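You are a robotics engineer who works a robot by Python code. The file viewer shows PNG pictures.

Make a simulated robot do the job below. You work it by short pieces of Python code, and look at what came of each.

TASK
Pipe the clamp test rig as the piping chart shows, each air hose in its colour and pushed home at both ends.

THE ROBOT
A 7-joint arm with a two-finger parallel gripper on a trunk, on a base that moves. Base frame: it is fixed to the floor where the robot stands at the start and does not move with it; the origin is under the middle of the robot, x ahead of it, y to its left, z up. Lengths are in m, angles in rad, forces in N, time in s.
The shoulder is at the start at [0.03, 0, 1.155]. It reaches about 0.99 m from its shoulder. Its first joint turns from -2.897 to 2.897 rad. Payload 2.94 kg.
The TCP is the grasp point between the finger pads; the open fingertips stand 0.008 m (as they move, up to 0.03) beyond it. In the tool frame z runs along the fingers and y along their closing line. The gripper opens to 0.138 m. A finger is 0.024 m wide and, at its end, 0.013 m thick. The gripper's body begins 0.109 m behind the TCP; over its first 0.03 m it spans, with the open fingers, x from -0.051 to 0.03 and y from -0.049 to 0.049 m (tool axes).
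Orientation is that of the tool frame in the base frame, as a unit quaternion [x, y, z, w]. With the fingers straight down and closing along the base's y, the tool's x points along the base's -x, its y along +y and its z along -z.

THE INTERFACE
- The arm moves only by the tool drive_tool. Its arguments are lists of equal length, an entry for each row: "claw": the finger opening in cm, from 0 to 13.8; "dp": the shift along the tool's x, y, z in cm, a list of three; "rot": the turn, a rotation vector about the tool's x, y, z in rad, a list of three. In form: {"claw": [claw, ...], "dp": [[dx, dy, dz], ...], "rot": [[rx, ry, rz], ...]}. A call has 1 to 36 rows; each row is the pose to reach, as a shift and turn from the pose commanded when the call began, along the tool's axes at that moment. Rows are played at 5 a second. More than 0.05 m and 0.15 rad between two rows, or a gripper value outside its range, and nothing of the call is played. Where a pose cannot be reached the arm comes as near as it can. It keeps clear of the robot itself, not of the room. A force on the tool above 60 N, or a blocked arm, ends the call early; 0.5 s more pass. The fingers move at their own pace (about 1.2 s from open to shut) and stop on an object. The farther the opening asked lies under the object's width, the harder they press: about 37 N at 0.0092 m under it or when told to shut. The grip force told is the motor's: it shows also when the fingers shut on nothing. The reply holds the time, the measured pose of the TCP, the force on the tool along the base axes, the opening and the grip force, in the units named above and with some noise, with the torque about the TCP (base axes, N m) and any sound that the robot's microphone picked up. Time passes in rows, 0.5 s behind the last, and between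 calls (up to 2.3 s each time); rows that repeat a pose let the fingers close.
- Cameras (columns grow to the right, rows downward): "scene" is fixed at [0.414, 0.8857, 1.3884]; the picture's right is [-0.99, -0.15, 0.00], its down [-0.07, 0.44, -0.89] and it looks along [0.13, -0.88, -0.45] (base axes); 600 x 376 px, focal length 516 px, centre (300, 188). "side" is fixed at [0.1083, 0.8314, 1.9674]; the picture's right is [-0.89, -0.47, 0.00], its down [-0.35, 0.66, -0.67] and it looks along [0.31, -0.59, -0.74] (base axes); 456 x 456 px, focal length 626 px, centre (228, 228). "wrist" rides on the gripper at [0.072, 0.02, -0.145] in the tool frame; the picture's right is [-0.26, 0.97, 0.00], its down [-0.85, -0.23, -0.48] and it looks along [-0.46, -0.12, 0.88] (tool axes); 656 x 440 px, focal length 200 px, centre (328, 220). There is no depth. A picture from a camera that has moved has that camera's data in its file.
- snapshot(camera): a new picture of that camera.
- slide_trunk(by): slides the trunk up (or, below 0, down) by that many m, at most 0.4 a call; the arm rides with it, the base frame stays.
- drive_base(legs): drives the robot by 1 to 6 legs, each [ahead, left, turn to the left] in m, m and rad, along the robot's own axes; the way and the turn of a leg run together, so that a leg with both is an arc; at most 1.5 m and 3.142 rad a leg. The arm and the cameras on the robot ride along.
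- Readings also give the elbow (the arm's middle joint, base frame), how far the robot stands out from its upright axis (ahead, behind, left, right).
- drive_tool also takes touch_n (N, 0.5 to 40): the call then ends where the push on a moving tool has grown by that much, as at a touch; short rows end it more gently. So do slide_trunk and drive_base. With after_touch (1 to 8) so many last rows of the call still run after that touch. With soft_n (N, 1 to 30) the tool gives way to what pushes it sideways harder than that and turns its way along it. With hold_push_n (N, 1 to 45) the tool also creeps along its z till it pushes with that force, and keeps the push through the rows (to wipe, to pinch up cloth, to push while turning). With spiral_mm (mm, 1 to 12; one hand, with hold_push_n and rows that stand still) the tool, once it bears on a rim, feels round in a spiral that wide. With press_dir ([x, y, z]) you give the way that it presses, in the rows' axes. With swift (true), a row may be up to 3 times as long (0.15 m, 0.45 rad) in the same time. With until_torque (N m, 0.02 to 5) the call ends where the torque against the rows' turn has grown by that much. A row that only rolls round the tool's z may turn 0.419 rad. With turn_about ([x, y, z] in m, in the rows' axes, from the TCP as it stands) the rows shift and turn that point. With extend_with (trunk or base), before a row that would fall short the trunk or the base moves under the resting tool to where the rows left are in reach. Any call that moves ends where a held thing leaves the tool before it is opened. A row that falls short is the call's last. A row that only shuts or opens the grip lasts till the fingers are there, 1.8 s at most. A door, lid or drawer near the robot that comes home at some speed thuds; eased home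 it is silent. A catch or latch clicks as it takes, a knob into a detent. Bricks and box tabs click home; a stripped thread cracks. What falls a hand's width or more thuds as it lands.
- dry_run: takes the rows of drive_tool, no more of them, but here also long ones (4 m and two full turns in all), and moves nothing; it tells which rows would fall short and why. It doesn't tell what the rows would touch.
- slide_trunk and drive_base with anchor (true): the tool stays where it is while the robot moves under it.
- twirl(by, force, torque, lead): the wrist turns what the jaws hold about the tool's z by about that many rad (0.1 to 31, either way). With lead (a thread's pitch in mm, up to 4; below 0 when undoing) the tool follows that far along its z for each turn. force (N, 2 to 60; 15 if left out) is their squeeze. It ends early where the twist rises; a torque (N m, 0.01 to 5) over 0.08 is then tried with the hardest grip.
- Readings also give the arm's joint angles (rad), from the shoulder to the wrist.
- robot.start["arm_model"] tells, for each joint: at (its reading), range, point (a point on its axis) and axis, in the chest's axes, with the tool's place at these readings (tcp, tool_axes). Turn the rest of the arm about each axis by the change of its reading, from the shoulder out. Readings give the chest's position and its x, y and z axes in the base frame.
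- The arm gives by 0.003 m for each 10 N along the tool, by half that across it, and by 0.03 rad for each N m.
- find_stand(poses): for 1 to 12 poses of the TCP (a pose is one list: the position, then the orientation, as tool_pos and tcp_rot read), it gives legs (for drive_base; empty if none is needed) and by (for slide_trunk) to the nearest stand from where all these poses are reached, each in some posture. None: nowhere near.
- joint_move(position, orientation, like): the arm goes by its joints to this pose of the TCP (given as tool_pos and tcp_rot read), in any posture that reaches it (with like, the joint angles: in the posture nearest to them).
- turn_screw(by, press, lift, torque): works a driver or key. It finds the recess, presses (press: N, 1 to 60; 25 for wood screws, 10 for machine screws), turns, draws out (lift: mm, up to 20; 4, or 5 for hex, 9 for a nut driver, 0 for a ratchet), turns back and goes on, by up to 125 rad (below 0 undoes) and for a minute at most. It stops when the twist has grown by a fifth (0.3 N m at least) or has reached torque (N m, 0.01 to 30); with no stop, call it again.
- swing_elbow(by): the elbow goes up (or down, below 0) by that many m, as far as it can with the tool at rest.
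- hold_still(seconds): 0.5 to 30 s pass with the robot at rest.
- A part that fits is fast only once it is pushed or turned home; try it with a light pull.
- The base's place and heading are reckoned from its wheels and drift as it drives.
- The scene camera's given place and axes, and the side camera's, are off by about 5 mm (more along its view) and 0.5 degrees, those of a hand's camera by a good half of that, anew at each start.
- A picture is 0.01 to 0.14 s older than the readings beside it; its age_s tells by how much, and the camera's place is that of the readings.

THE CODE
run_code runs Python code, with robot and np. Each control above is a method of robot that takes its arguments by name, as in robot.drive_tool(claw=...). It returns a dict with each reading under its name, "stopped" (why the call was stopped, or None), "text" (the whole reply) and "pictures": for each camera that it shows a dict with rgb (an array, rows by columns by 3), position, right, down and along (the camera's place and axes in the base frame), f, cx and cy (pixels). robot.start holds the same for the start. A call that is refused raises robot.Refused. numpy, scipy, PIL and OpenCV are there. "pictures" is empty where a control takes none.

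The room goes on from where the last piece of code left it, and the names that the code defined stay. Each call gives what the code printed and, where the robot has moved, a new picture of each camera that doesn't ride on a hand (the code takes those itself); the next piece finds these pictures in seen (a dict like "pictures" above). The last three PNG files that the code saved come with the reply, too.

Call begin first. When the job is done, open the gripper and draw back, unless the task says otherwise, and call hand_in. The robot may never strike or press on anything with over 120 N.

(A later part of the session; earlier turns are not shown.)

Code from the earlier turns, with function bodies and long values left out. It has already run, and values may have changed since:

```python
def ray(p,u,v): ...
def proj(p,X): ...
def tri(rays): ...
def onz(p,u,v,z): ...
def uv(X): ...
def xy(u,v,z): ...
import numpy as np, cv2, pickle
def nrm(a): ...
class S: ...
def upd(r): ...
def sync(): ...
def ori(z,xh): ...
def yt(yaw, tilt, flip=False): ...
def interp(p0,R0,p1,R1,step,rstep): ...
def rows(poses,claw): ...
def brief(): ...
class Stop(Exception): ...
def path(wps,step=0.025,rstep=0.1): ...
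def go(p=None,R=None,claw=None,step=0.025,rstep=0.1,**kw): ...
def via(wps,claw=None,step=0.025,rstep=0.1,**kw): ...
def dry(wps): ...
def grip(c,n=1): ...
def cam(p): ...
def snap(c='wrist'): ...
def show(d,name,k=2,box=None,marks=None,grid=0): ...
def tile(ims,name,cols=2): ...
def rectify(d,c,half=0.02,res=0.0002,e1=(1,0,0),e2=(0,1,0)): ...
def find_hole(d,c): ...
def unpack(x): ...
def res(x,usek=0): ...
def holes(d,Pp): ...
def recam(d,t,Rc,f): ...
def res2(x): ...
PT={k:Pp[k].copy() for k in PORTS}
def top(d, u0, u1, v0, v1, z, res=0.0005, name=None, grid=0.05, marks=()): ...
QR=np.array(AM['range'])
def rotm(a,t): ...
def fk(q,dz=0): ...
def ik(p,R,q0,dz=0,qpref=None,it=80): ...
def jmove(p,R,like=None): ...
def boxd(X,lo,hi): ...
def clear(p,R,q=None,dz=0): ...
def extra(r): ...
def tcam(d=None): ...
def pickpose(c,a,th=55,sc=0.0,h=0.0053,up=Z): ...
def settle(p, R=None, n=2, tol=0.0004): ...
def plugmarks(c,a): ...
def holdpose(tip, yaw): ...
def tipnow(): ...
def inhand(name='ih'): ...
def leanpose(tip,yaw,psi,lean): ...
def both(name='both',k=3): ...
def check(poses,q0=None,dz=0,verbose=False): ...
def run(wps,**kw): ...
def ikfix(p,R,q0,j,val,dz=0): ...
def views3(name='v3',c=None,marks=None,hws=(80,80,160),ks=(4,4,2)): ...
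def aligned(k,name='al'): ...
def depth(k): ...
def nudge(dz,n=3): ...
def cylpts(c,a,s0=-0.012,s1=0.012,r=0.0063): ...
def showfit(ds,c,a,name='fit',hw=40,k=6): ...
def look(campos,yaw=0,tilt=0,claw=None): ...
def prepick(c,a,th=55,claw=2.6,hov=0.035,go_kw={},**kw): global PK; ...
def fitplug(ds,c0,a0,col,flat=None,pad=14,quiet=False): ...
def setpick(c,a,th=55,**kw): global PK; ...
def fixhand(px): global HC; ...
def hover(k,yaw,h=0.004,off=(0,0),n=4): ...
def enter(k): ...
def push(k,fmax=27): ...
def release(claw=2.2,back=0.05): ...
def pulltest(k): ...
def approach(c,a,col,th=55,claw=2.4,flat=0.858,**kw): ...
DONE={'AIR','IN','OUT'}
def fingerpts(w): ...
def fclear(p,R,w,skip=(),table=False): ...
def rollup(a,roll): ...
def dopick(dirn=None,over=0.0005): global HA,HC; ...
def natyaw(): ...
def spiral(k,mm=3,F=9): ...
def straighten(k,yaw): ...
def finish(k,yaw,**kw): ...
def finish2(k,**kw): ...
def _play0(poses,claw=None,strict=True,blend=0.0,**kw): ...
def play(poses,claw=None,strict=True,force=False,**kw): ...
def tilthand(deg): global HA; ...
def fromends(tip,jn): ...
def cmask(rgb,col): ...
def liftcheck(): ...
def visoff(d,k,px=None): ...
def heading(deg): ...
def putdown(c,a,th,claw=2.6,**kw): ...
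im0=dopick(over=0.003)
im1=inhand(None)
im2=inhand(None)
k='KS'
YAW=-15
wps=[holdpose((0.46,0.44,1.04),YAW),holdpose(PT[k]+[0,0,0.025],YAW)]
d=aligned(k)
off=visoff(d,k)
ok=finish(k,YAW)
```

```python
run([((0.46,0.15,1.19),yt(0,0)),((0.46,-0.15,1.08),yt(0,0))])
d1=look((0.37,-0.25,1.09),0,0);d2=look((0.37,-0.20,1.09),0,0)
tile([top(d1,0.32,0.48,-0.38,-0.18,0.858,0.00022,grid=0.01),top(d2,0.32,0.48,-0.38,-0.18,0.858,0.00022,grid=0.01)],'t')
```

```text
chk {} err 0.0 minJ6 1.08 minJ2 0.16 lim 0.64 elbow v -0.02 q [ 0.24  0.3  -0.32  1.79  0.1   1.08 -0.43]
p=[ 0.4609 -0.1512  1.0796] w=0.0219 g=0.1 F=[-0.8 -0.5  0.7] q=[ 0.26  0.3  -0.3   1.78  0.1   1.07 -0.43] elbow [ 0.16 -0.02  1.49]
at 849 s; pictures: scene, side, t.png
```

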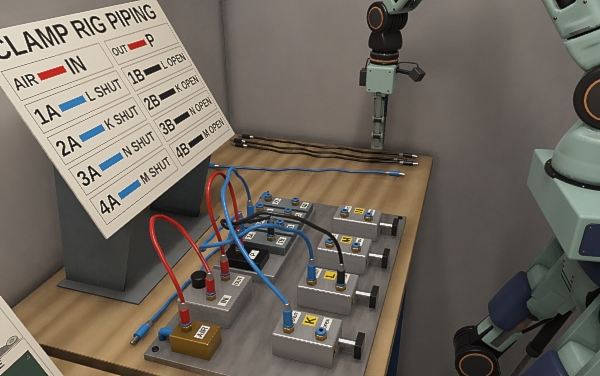

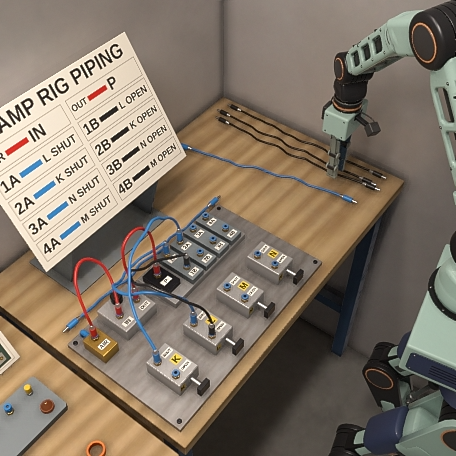

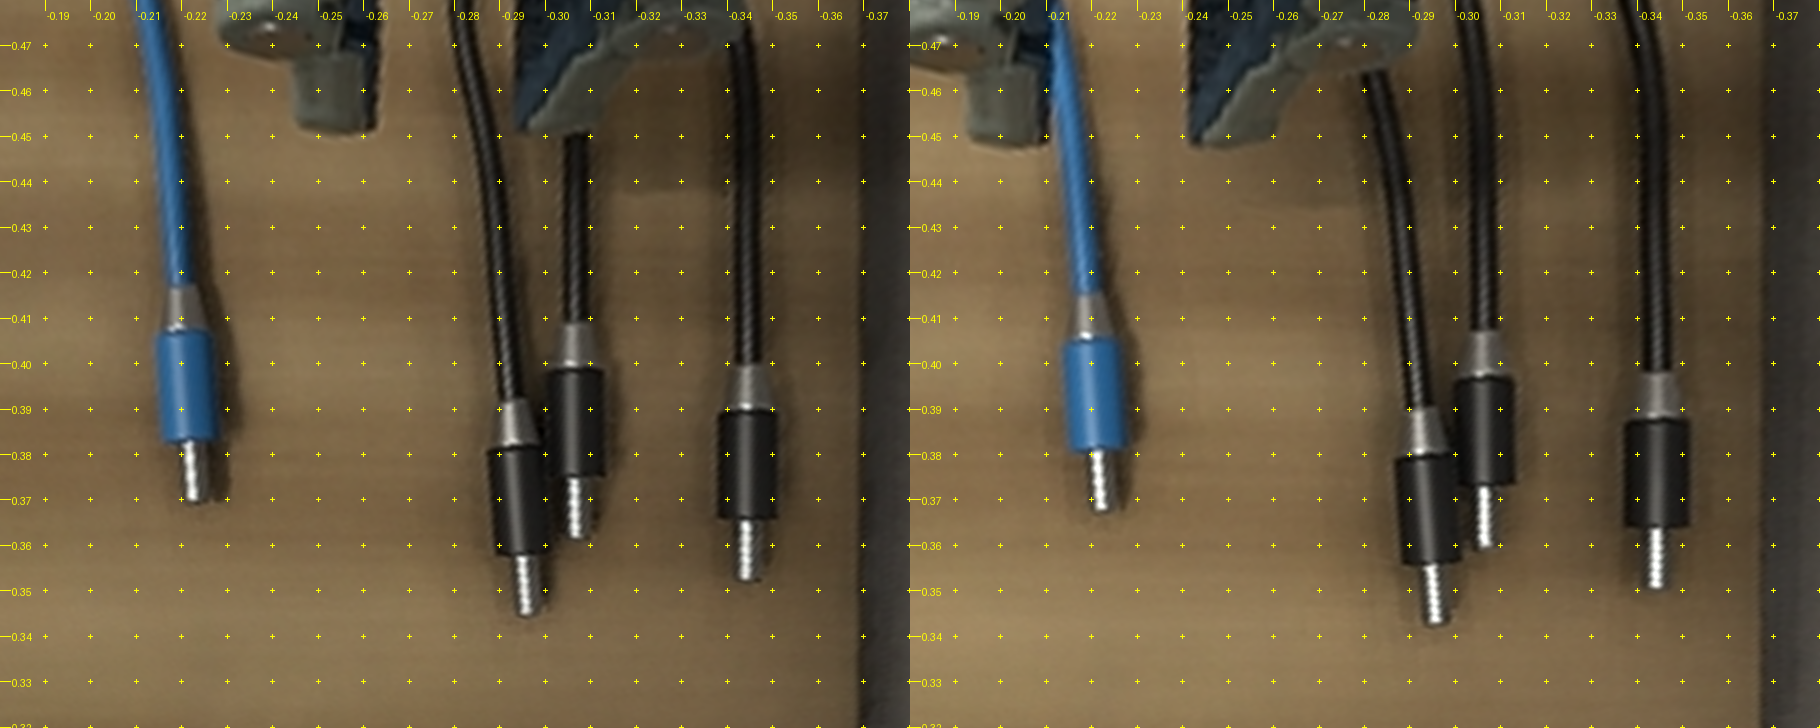

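```python
c,a=fromends((0.3432,-0.2958),(0.3912,-0.2925));print(c,a)
setpick(c,a,8,sc=0.0155);print(PK[2])
run([(PK[2]+[0,0,0.04],PK[3])],claw=1.5)
im0=dopick(over=0.003)
go(S.cp+[0,0,0.002],force=True);go(S.cp+[0.0,0.038,0],step=0.006,force=True)
go(S.cp-[0,0,0.004],step=0.001,touch_n=3,strict=False);_play0([(S.cp,S.cR)]*3,1.5);go(S.cp+[0,0,0.05],step=0.01,force=True)
d1=look((0.37,-0.22,1.09),0,0)
tile([im0,top(d1,0.32,0.48,-0.38,-0.18,0.858,0.00022,grid=0.01)],'t')
```

```text
[ 0.3692 -0.294   0.858 ] [-0.9976 -0.0686  0.    ]
[ 0.3454 -0.2956  0.8796]
chk {'wall': 0.032} err 0.0 minJ6 0.77 minJ2 0.52 lim 0.65 elbow v -0.1 q [ 0.59  0.58 -0.34  1.92  0.12  0.77 -0.88]
p=[ 0.3473 -0.2948  0.9191] w=0.0149 g=0.0 F=[-1.1  0.1  0.2] q=[ 0.6   0.58 -0.33  1.91  0.12  0.78 -0.88] elbow [ 0.23 -0.1   1.44]
down [-0.0001 -0.0012 -0.0002]
p=[ 0.3446 -0.2968  0.8797] w=0.0061 g=35.3 F=[-0.6  0.7 -1.1] q=[ 0.61  0.66 -0.32  1.92  0.16  0.69 -0.91]
in hand [-0.0275  0.001   0.018 ] [0.9902 0.0037 0.1397]
at 864 s; pictures: scene, side, t.png
```

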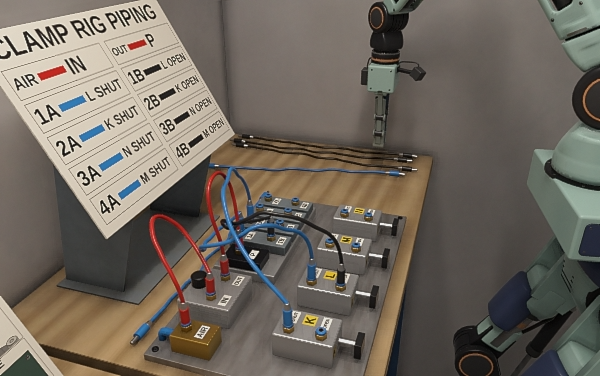

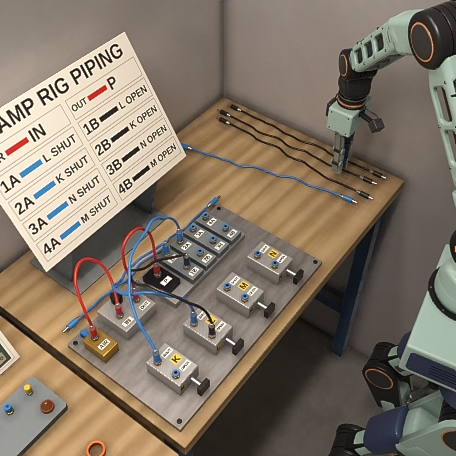

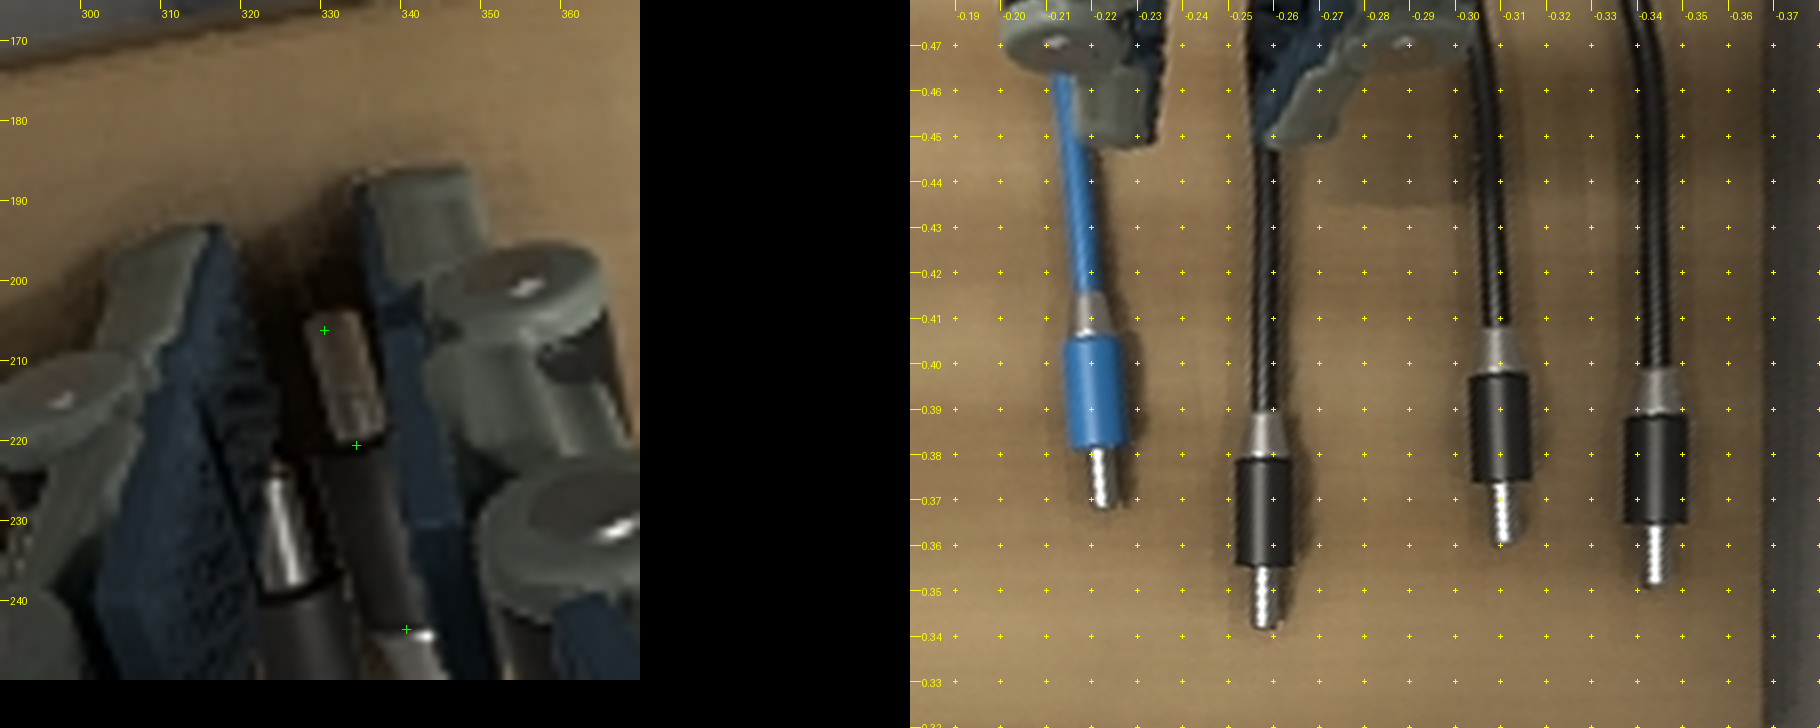

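```python
import inspect
sync(); brief()
print(DONE)
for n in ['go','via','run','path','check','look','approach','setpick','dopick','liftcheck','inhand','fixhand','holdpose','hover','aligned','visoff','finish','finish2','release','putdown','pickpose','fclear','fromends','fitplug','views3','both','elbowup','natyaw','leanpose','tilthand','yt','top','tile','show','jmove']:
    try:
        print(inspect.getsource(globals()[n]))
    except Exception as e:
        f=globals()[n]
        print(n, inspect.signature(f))
both('b1',2)
```

```text
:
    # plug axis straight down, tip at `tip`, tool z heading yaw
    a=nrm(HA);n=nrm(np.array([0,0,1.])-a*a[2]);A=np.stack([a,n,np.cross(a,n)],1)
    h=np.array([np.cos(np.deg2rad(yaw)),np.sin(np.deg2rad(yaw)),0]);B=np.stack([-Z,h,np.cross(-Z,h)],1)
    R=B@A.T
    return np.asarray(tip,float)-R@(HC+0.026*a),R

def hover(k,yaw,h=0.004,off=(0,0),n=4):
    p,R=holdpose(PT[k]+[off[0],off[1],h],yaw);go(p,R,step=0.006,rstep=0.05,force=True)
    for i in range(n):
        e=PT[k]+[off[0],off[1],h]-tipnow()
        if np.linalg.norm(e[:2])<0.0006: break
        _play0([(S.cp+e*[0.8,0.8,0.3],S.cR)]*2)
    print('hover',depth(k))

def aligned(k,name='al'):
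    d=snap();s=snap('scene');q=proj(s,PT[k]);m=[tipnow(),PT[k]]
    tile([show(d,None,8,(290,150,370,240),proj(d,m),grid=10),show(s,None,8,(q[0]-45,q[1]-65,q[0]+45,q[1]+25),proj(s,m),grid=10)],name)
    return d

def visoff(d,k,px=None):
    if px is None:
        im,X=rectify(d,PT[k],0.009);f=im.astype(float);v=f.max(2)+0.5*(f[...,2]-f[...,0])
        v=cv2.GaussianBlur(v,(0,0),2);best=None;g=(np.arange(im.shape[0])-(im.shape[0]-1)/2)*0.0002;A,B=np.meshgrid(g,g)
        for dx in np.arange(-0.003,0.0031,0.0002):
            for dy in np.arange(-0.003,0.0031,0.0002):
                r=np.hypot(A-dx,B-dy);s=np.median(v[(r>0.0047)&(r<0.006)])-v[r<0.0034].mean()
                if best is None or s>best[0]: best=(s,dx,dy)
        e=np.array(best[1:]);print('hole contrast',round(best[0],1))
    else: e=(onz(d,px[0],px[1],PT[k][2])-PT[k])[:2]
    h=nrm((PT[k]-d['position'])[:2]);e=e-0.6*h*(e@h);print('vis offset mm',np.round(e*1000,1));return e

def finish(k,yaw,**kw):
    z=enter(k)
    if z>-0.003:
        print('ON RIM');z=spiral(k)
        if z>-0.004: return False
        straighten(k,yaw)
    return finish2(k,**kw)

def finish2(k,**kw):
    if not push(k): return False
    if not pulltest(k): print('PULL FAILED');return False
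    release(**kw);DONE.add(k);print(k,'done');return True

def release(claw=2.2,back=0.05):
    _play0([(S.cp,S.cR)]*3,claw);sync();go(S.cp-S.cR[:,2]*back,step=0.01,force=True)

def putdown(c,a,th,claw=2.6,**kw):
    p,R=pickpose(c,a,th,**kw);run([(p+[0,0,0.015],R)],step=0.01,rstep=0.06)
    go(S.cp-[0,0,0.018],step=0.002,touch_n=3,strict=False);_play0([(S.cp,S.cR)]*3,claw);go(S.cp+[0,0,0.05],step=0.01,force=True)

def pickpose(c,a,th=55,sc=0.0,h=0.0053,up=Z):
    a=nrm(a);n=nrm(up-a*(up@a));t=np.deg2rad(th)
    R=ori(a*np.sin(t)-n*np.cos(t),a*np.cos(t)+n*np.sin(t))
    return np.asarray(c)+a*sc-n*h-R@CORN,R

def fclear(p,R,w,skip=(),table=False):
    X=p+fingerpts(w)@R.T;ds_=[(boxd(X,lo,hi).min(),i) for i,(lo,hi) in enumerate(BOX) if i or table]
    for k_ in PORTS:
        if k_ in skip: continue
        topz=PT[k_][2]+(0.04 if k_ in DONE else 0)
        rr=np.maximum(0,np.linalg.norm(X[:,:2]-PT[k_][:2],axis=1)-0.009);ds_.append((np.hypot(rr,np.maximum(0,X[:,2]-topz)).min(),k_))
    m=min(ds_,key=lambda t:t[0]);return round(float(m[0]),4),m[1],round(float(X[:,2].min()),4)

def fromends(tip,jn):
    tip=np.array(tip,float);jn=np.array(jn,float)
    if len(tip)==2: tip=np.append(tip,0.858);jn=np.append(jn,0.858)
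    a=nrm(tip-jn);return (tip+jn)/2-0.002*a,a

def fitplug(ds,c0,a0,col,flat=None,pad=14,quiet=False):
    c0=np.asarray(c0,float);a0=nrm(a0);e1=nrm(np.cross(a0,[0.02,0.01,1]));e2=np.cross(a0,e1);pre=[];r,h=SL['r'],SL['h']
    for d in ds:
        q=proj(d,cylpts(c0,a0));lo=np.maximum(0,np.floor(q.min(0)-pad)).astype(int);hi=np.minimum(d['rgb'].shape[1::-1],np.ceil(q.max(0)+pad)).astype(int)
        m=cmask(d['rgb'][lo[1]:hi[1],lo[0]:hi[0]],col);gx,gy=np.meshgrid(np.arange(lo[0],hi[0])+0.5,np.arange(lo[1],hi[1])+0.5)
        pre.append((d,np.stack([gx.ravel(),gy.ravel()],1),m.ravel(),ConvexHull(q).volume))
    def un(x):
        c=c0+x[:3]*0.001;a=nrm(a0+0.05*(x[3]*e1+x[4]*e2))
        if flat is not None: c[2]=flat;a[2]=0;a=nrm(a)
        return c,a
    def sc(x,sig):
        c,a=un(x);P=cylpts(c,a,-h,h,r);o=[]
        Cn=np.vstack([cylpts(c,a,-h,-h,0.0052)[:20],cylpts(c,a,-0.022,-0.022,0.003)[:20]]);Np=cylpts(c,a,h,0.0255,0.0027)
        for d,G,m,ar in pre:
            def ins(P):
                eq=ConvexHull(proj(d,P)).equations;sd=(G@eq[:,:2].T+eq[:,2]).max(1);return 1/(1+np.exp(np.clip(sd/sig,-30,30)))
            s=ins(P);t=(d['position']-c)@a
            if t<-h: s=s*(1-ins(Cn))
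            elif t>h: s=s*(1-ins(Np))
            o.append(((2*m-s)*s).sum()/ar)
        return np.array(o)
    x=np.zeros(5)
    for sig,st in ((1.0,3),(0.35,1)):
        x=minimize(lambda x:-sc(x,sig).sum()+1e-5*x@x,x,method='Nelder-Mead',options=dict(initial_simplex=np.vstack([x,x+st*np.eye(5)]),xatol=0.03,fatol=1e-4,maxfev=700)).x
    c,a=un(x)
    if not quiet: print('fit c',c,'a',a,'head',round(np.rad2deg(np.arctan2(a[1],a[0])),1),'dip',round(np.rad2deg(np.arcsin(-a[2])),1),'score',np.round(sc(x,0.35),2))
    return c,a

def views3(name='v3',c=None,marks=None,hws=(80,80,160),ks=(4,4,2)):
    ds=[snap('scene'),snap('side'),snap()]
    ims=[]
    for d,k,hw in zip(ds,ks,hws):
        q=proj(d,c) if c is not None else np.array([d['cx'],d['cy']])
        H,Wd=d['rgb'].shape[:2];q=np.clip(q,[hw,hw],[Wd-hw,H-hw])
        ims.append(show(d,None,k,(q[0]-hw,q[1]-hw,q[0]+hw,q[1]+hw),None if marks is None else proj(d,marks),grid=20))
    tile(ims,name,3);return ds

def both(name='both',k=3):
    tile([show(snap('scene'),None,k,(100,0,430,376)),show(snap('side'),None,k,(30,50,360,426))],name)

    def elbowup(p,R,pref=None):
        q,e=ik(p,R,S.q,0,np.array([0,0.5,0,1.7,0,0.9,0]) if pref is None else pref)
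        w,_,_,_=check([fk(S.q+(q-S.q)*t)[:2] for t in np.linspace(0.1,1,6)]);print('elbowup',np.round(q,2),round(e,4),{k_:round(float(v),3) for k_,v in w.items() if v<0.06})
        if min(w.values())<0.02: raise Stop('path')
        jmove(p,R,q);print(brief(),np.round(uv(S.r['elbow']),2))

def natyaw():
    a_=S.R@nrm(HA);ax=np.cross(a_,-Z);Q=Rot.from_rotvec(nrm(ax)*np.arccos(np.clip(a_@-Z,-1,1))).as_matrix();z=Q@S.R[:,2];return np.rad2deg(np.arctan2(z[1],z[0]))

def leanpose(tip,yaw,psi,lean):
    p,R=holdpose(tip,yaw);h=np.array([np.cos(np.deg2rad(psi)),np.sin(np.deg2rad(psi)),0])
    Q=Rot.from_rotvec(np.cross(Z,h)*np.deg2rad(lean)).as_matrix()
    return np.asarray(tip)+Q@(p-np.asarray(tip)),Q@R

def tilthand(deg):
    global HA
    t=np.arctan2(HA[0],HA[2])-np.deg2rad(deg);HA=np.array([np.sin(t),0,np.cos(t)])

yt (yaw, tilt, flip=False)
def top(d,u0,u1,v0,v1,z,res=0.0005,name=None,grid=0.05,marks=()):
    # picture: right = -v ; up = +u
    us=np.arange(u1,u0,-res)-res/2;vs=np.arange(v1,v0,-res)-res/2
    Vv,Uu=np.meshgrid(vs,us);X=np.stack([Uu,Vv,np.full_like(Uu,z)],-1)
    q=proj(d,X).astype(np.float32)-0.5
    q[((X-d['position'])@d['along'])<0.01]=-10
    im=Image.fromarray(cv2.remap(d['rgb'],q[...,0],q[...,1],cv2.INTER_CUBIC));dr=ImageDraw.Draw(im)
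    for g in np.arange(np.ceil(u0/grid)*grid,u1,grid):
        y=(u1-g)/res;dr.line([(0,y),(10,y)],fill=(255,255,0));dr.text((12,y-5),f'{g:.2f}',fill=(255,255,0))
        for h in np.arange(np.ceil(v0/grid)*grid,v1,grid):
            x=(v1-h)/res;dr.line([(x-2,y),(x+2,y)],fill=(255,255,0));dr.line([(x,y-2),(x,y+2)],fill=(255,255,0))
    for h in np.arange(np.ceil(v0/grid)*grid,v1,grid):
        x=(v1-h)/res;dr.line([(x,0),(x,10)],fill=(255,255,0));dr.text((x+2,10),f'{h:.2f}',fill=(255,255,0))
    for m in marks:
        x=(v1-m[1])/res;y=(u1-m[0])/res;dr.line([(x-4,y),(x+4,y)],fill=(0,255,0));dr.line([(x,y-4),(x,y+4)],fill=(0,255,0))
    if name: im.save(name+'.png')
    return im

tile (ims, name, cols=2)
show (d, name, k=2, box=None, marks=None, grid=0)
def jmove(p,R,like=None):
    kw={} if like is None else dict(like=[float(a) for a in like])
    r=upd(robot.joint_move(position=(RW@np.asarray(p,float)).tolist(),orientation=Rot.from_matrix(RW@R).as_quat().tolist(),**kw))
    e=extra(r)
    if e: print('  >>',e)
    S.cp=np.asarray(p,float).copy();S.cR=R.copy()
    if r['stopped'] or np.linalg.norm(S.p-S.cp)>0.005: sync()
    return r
at 864 s; pictures: b1.png
```

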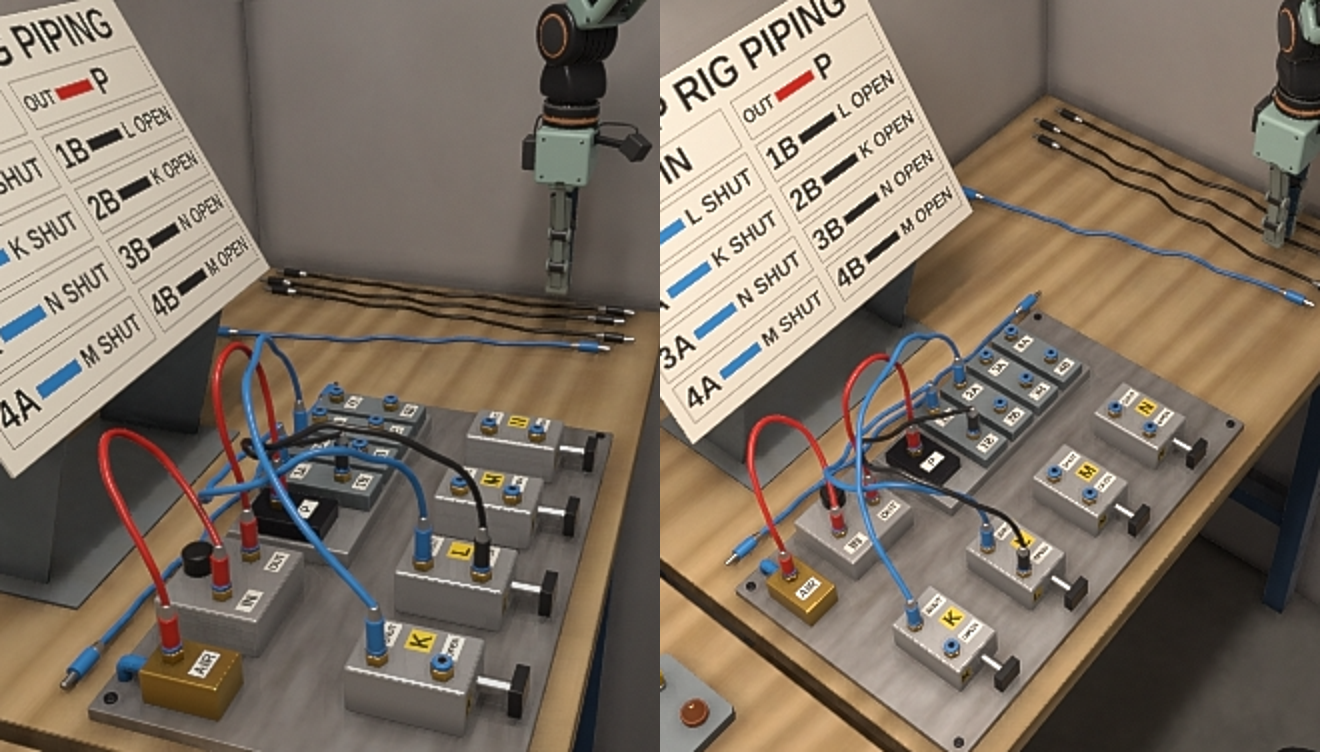

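```python
print(brief())
```

```text
p=[ 0.4382 -0.2374  0.9476] w=0.0145 g=0.1 F=[-0.9  0.8 -0.5] q=[ 0.46  0.54 -0.29  1.86  0.22  0.78 -0.71]
at 864 s; pictures: none, as the robot has not moved
```

```python
c,a=fromends((0.3415,-0.2578),(0.389,-0.2585))
p,R=pickpose(c,a,55)
print(p)
for wps in ([((0.45,-0.25,1.03),yt(0,-20)),(p+[0,0,0.07],R),(p,R)],):
    check(path(wps),verbose=True)
run([((0.45,-0.25,1.03),yt(0,-20)),(p+[0,0,0.07],R)])
d=approach(c,a,'black',claw=2.4)
```

```text
[ 0.3813 -0.2584  0.8772]
chk {'table': 0.031} err 0.0 minJ6 0.93 minJ2 0.56 lim 0.23 elbow v -0.09 q [ 0.41  1.26 -0.37  1.08 -0.06  1.7  -0.5 ]
chk {} err 0.0 minJ6 0.93 minJ2 0.56 lim 0.23 elbow v -0.08 q [ 0.39  1.13 -0.4   1.14 -0.09  1.77 -0.53]
p=[ 0.3829 -0.2599  0.9494] w=0.0145 g=0.1 F=[ 0.4  0.1 -0.2] q=[ 0.39  1.13 -0.39  1.12 -0.1   1.78 -0.53] elbow [ 0.36 -0.09  1.28]
p=[ 0.3827 -0.2589  0.9121] w=0.024 g=0.1 F=[ 0.1  0.1 -0.3] q=[ 0.4   1.19 -0.37  1.1  -0.09  1.74 -0.51]
fit c [ 0.3709 -0.2623  0.858 ] a [-0.8337  0.5523  0.    ] head 146.5 dip -0.0 score [0.89]
at 867 s; pictures: scene, side, pre.png
```

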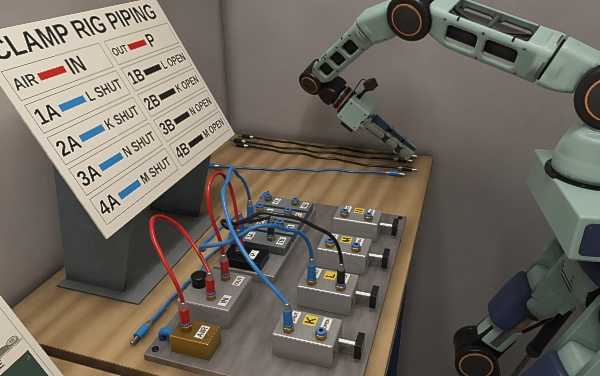

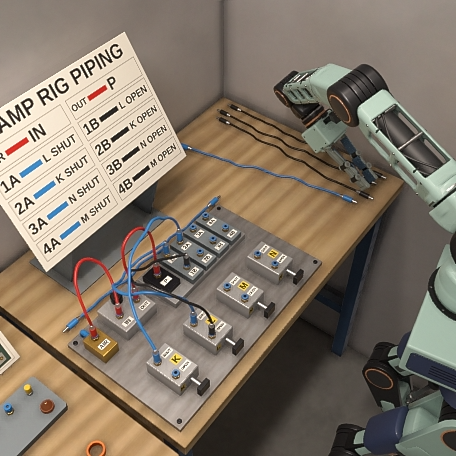

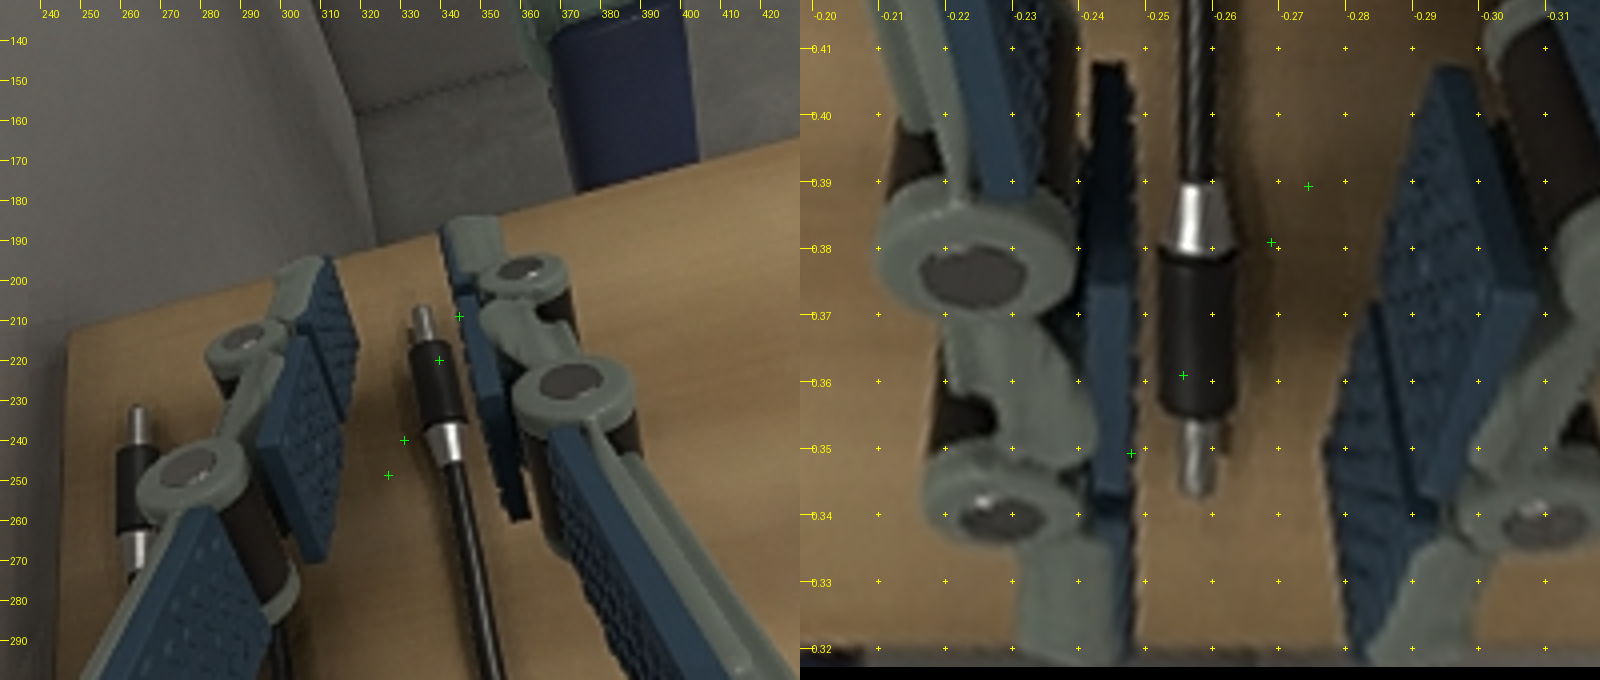

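```python
setpick(np.array([0.367,-0.2578,0.858]),heading(179.6),55)
im=dopick(over=0.003); liftcheck(); print(brief())
tile([im,inhand(None)],'ih')
```

```text
down [ 0.0007  0.     -0.0006]
p=[ 0.3821 -0.2587  0.8752] w=0.0132 g=36.5 F=[-1.1 -0.7  3. ] q=[ 0.41  1.26 -0.36  1.08 -0.07  1.7  -0.49]
in hand [-0.0054  0.0007  0.0222] [ 0.5753 -0.0107  0.8179]
p=[ 0.3802 -0.2588  0.8858] w=0.0132 g=36.9 F=[ 0.4 -0.5 -0.5] q=[ 0.41  1.24 -0.36  1.09 -0.08  1.71 -0.49]
at 875 s; pictures: scene, side, ih.png
```

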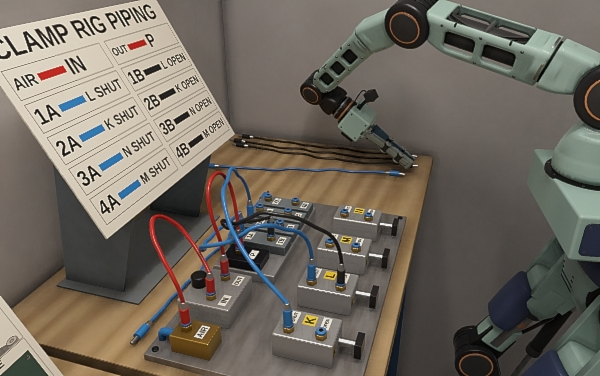

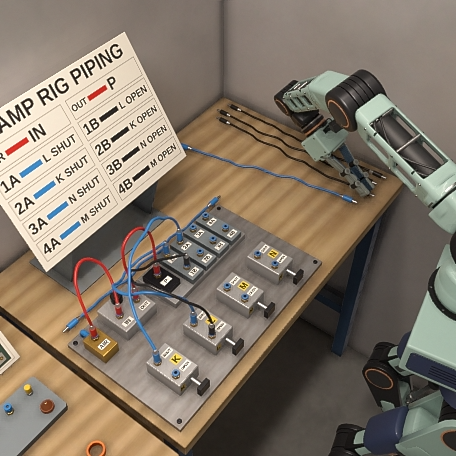

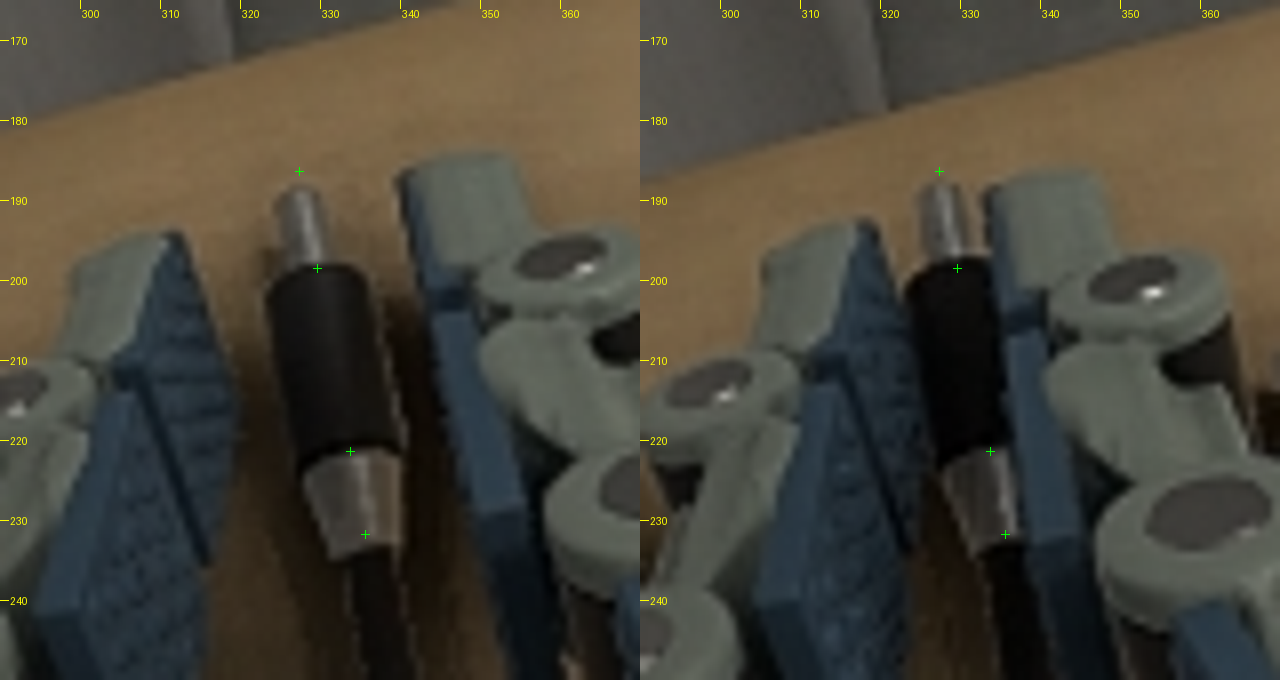

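```python
run([((0.42,-0.25,1.02),yt(180,30,True)),((0.45,-0.24,1.17),yt(0,-15)),((0.44,-0.22,1.31),yt(0,-8))])
upd(robot.hold_still(seconds=1.5))
ds=views3('v3',np.array([0.55,-0.2,0.92]),hws=(120,120,200),ks=(2,2,1))
inhand('ih')
```

```text
chk {} err 0.0 minJ6 1.51 minJ2 0.4 lim 0.11 elbow v -0.09 q [ 0.4   0.4  -0.37  0.98  0.06  1.9  -0.57]
p=[ 0.4408 -0.222   1.3098] w=0.0132 g=37.3 F=[-0.1 -0.3  0.6] q=[ 0.41  0.4  -0.37  0.97  0.08  1.91 -0.58] elbow [ 0.19 -0.05  1.47]
at 882 s; pictures: scene, side, v3.png, ih.png
```

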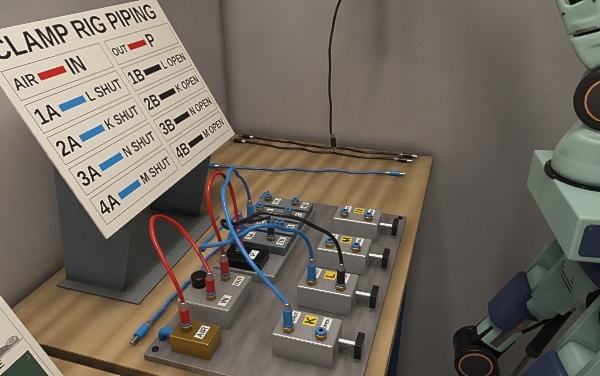

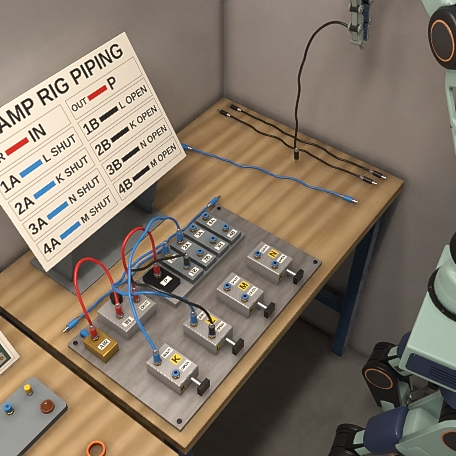

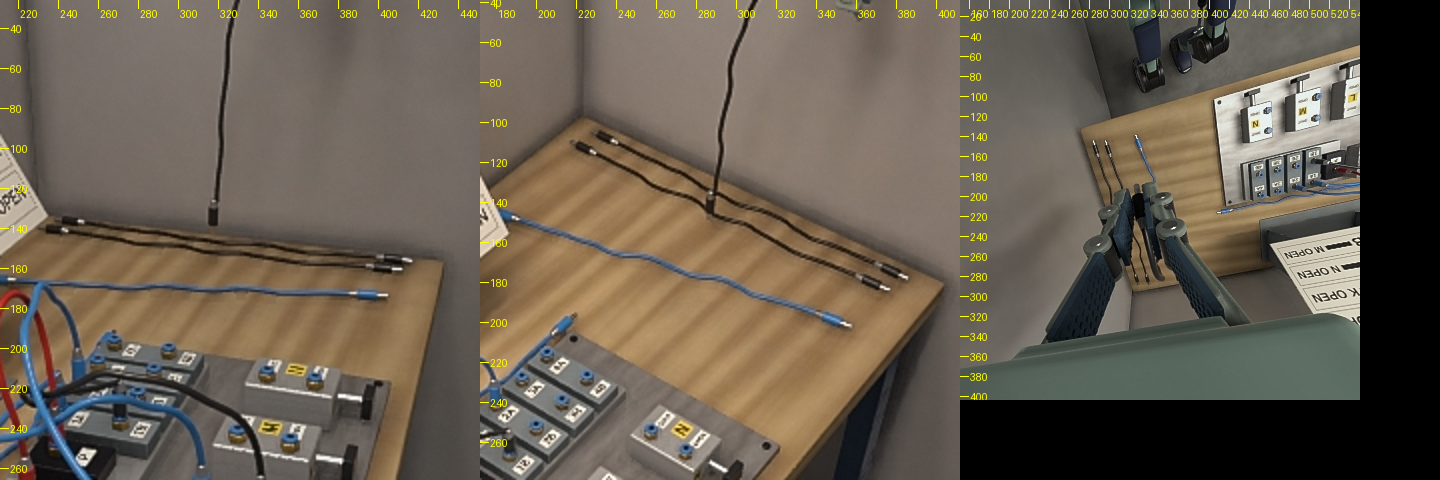

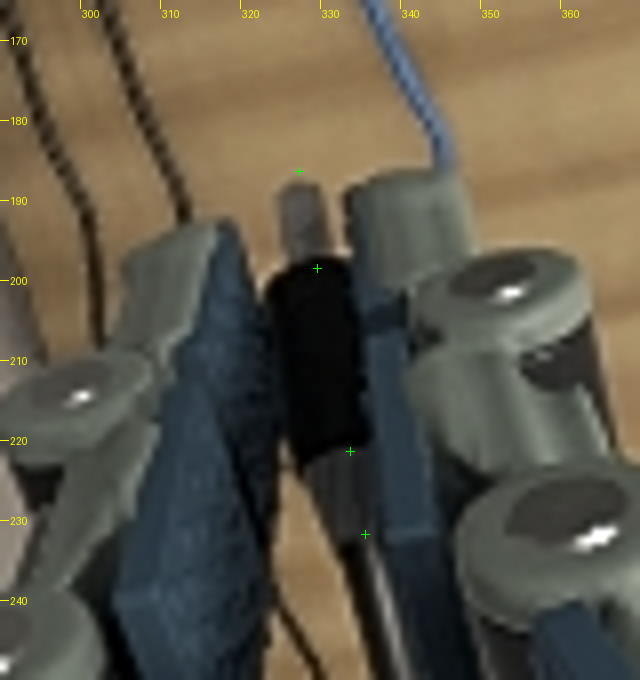

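```python
fixhand((327.3,187.8))
run([((0.45,-0.12,1.32),yt(-30,-8)),((0.45,-0.03,1.32),yt(-65,-8))])
upd(robot.hold_still(seconds=2))
ds=views3('v3',np.array([0.5,-0.15,0.92]),hws=(80,80,160),ks=(4,4,2))
```

```text
HC [-0.0065  0.0001  0.0216]
chk {} err 0.0 minJ6 1.82 minJ2 0.21 lim 0.08 elbow v -0.04 q [-0.02  0.21 -0.43  1.21  0.2   1.82  0.93]
p=[ 0.452  -0.0286  1.3199] w=0.0132 g=37.2 F=[ 1.3  0.3 -1.7] q=[-0.01  0.21 -0.41  1.22  0.2   1.82  0.93] elbow [0.13 0.01 1.5 ]
at 889 s; pictures: scene, side, v3.png
```

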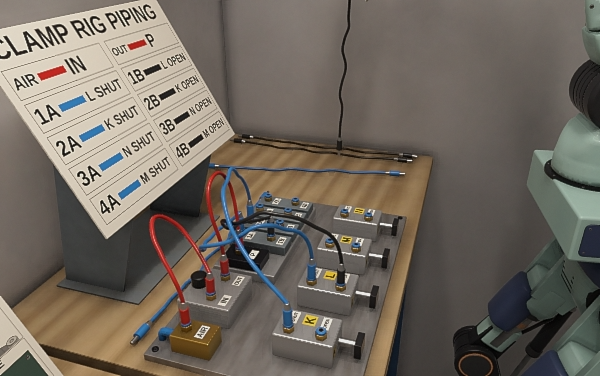

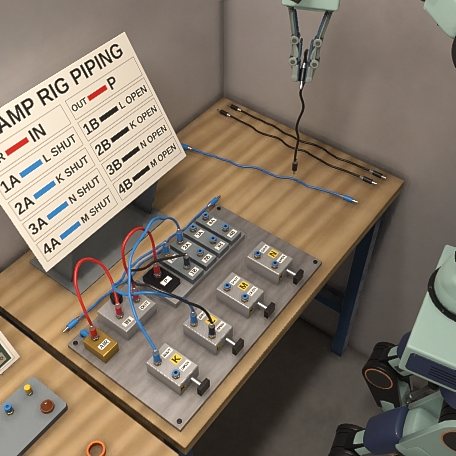

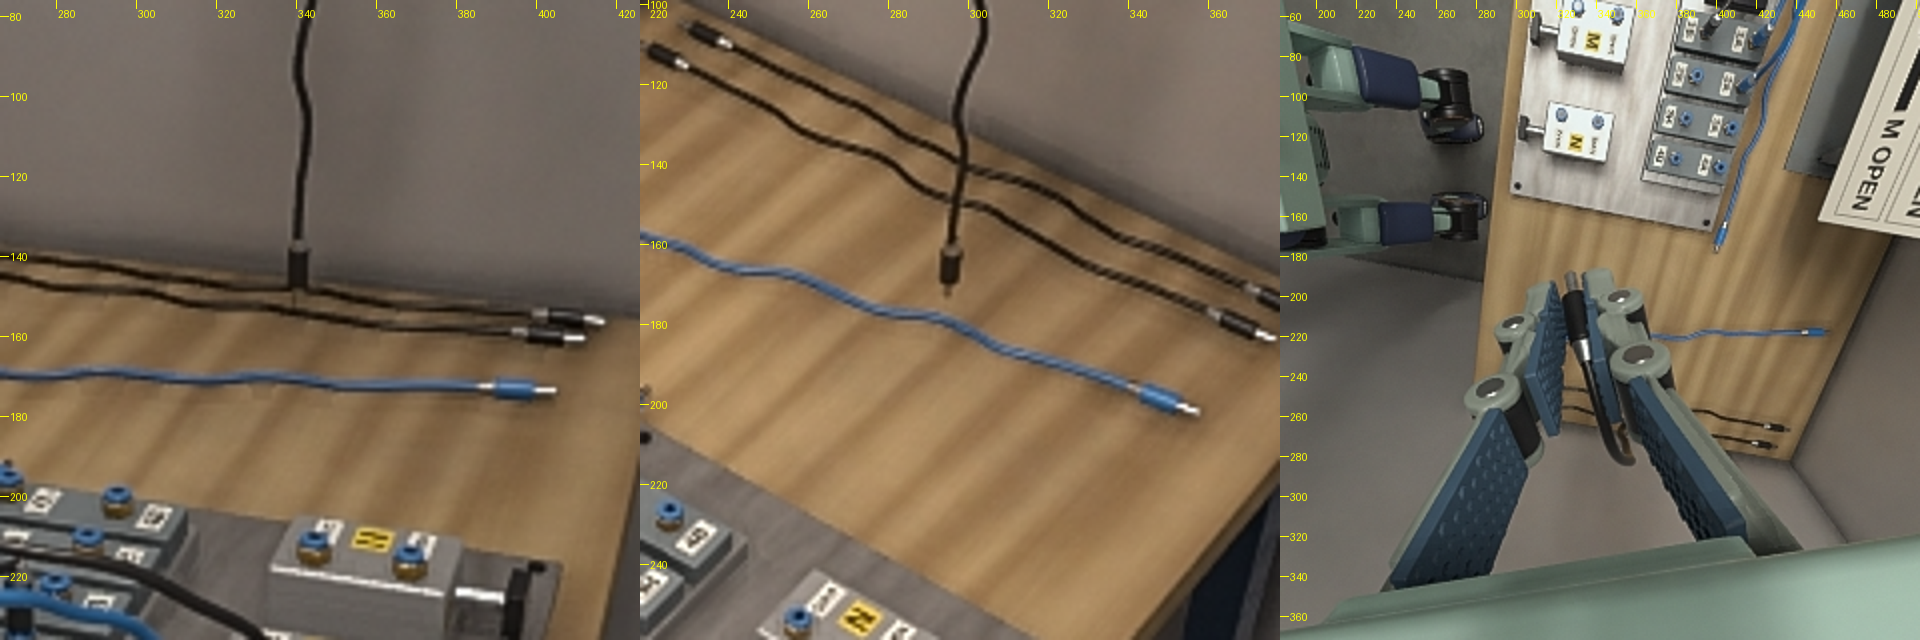

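```python
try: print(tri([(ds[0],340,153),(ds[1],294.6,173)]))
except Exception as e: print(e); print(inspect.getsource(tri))
for yaw in (-20,-10,0,10,20):
    p,R=holdpose(PT['2B']+[0,0,0.004],yaw)
    q,e=ik(p,R,np.array([0.3,0.3,0,1.9,0,0.6,0]),0)
    print(yaw,np.round(q,2),round(e,4),fclear(p,R,0.024,skip=('2B',)),{k:round(float(v),3) for k,v in clear(p,R,q,0).items() if v<0.06})
```

```text
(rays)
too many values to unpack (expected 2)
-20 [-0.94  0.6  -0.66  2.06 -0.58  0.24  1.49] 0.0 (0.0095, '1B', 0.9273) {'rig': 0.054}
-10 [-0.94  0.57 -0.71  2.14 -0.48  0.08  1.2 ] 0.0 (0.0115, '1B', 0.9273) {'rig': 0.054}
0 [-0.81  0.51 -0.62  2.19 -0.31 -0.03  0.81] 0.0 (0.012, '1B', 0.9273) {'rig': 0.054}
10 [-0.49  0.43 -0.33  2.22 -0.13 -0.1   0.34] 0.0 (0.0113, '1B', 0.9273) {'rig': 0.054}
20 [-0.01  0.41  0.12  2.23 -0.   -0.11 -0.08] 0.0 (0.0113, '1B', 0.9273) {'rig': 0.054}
at 889 s; pictures: none, as the robot has not moved
```

```python
X,e=tri([ray(ds[0],340,153),ray(ds[1],294.6,173)]);print(X,e)
print(QR)
dz=X[2]-0.8515
p0=S.cp+[0.02,0.02,-dz+0.004]
H=lambda tip,yaw: holdpose(np.array(tip),yaw)
pe,Re=holdpose(PT['2B']+[0,0,0.03],-20)
wps=[(p0,yt(-65,-8)),((0.49,0.05,1.22),yt(-60,0)),((0.52,0.11,1.14),yt(-50,15)),H((0.545,0.15,1.03),-35),(pe,Re)]
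print(wps[0][0])
for i in range(1,len(wps)+1): check(path(wps[:i]),verbose=True)
```

```text
[ 0.5174 -0.1599  0.9215] [0.0002781765503783904, 0.0002781765503783154]
[[-2.8623  2.8623]
 [-1.4661  2.0595]
 [-2.5656  2.5656]
 [ 0.0349  2.5656]
 [-2.8623  2.8623]
 [-2.0071  2.0071]
 [-3.002   3.002 ]]
[ 0.4708 -0.0094  1.254 ]
chk {} err 0.0 minJ6 1.64 minJ2 0.21 lim 0.25 elbow v 0.01 q [-0.05  0.23 -0.39  1.38  0.2   1.64  0.96]
chk {} err 0.0 minJ6 1.47 minJ2 0.21 lim 0.25 elbow v 0.01 q [-0.2   0.23 -0.33  1.46  0.07  1.47  1.08]
chk {} err 0.0 minJ6 1.14 minJ2 0.21 lim 0.25 elbow v 0.01 q [-0.4   0.29 -0.27  1.63 -0.18  1.14  1.25]
chk {} err 0.0 minJ6 0.78 minJ2 0.21 lim 0.25 elbow v 0.01 q [-0.68  0.34 -0.3   1.9  -0.68  0.78  1.64]
chk {} err 0.0 minJ6 0.4 minJ2 0.21 lim 0.25 elbow v 0.01 q [-0.7   0.46 -0.36  2.06 -0.91  0.4   1.72]
at 889 s; pictures: none, as the robot has not moved
```

```python
run(wps[:1],step=0.012)
run(wps[1:],step=0.015,rstep=0.06)
upd(robot.hold_still(seconds=1))
both('b1',2); inhand('ih')
```

```text
chk {} err 0.0 minJ6 1.64 minJ2 0.21 lim 0.25 elbow v 0.01 q [-0.05  0.23 -0.39  1.38  0.2   1.64  0.96]
p=[ 0.4696 -0.0104  1.2521] w=0.0132 g=36.7 F=[ 0.   0.4 -0.8] q=[-0.04  0.22 -0.39  1.39  0.2   1.62  0.96] elbow [0.14 0.02 1.5 ]
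chk {} err 0.0 minJ6 0.4 minJ2 0.22 lim 0.44 elbow v 0.02 q [-0.69  0.46 -0.36  2.06 -0.92  0.4   1.73]
p=[0.5337 0.173  0.9815] w=0.0132 g=37.0 F=[-0.5  0.4 -0.5] q=[-0.73  0.47 -0.4   2.06 -0.87  0.39  1.69] elbow [0.16 0.14 1.46]
at 899 s; pictures: scene, side, b1.png, ih.png
```

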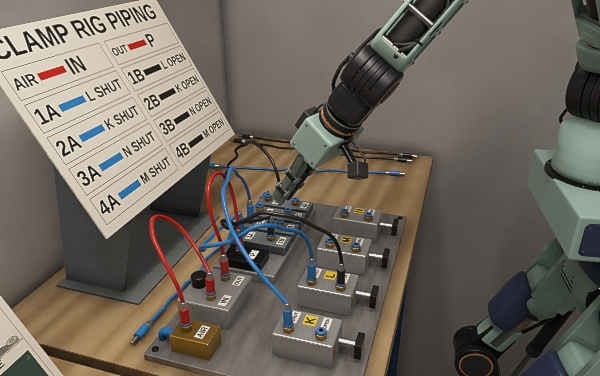

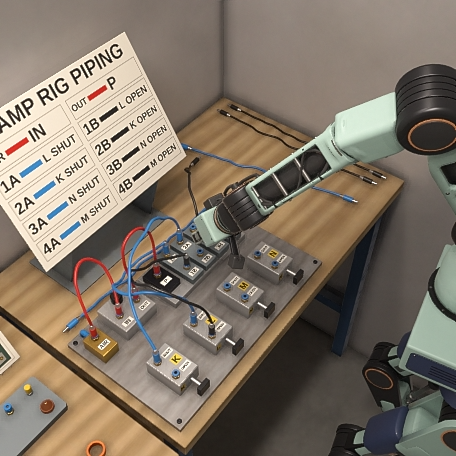

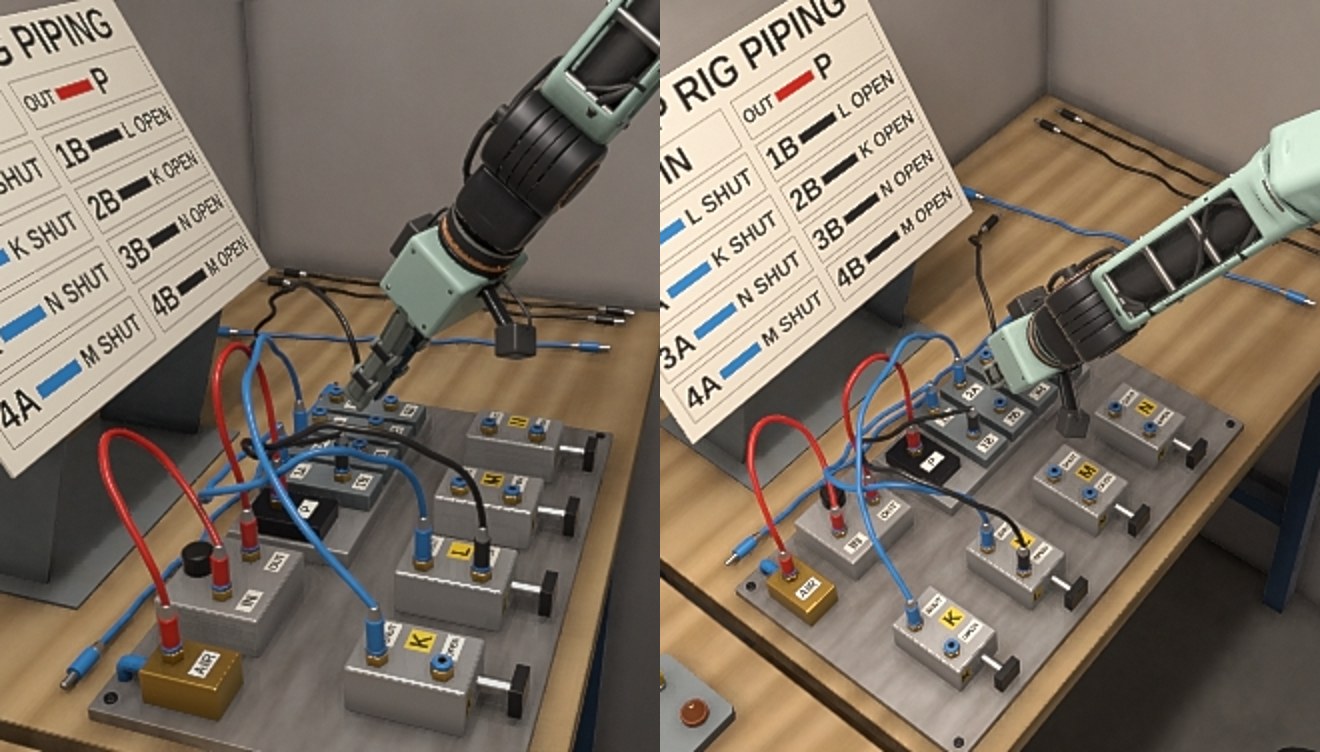

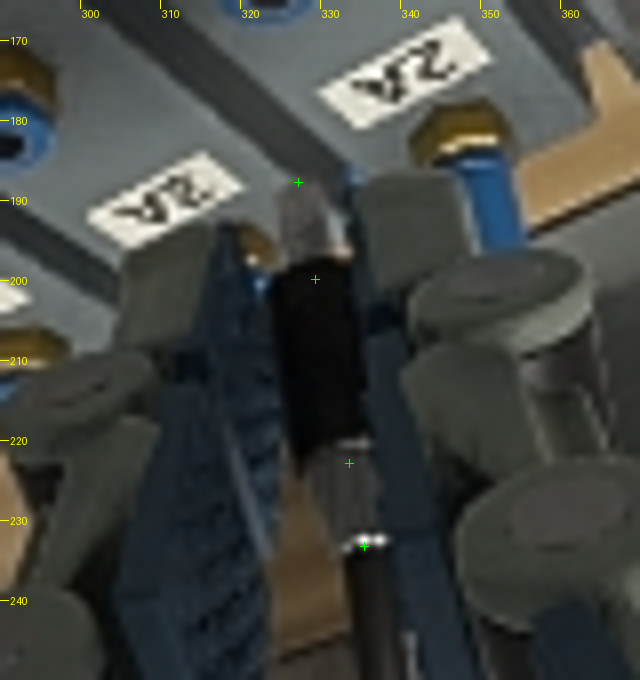

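```python
hover('2B',-20); d=aligned('2B'); e=visoff(d,'2B')
```

```text
hover tip-port [ 0.1 -0.1  5.3] mm axis [-0.3 -0.3] F=[ 0.  -0.2 -0.5]
hole contrast 44.3
vis offset mm [0.4 1.4]
at 901 s; pictures: scene, side, al.png
```

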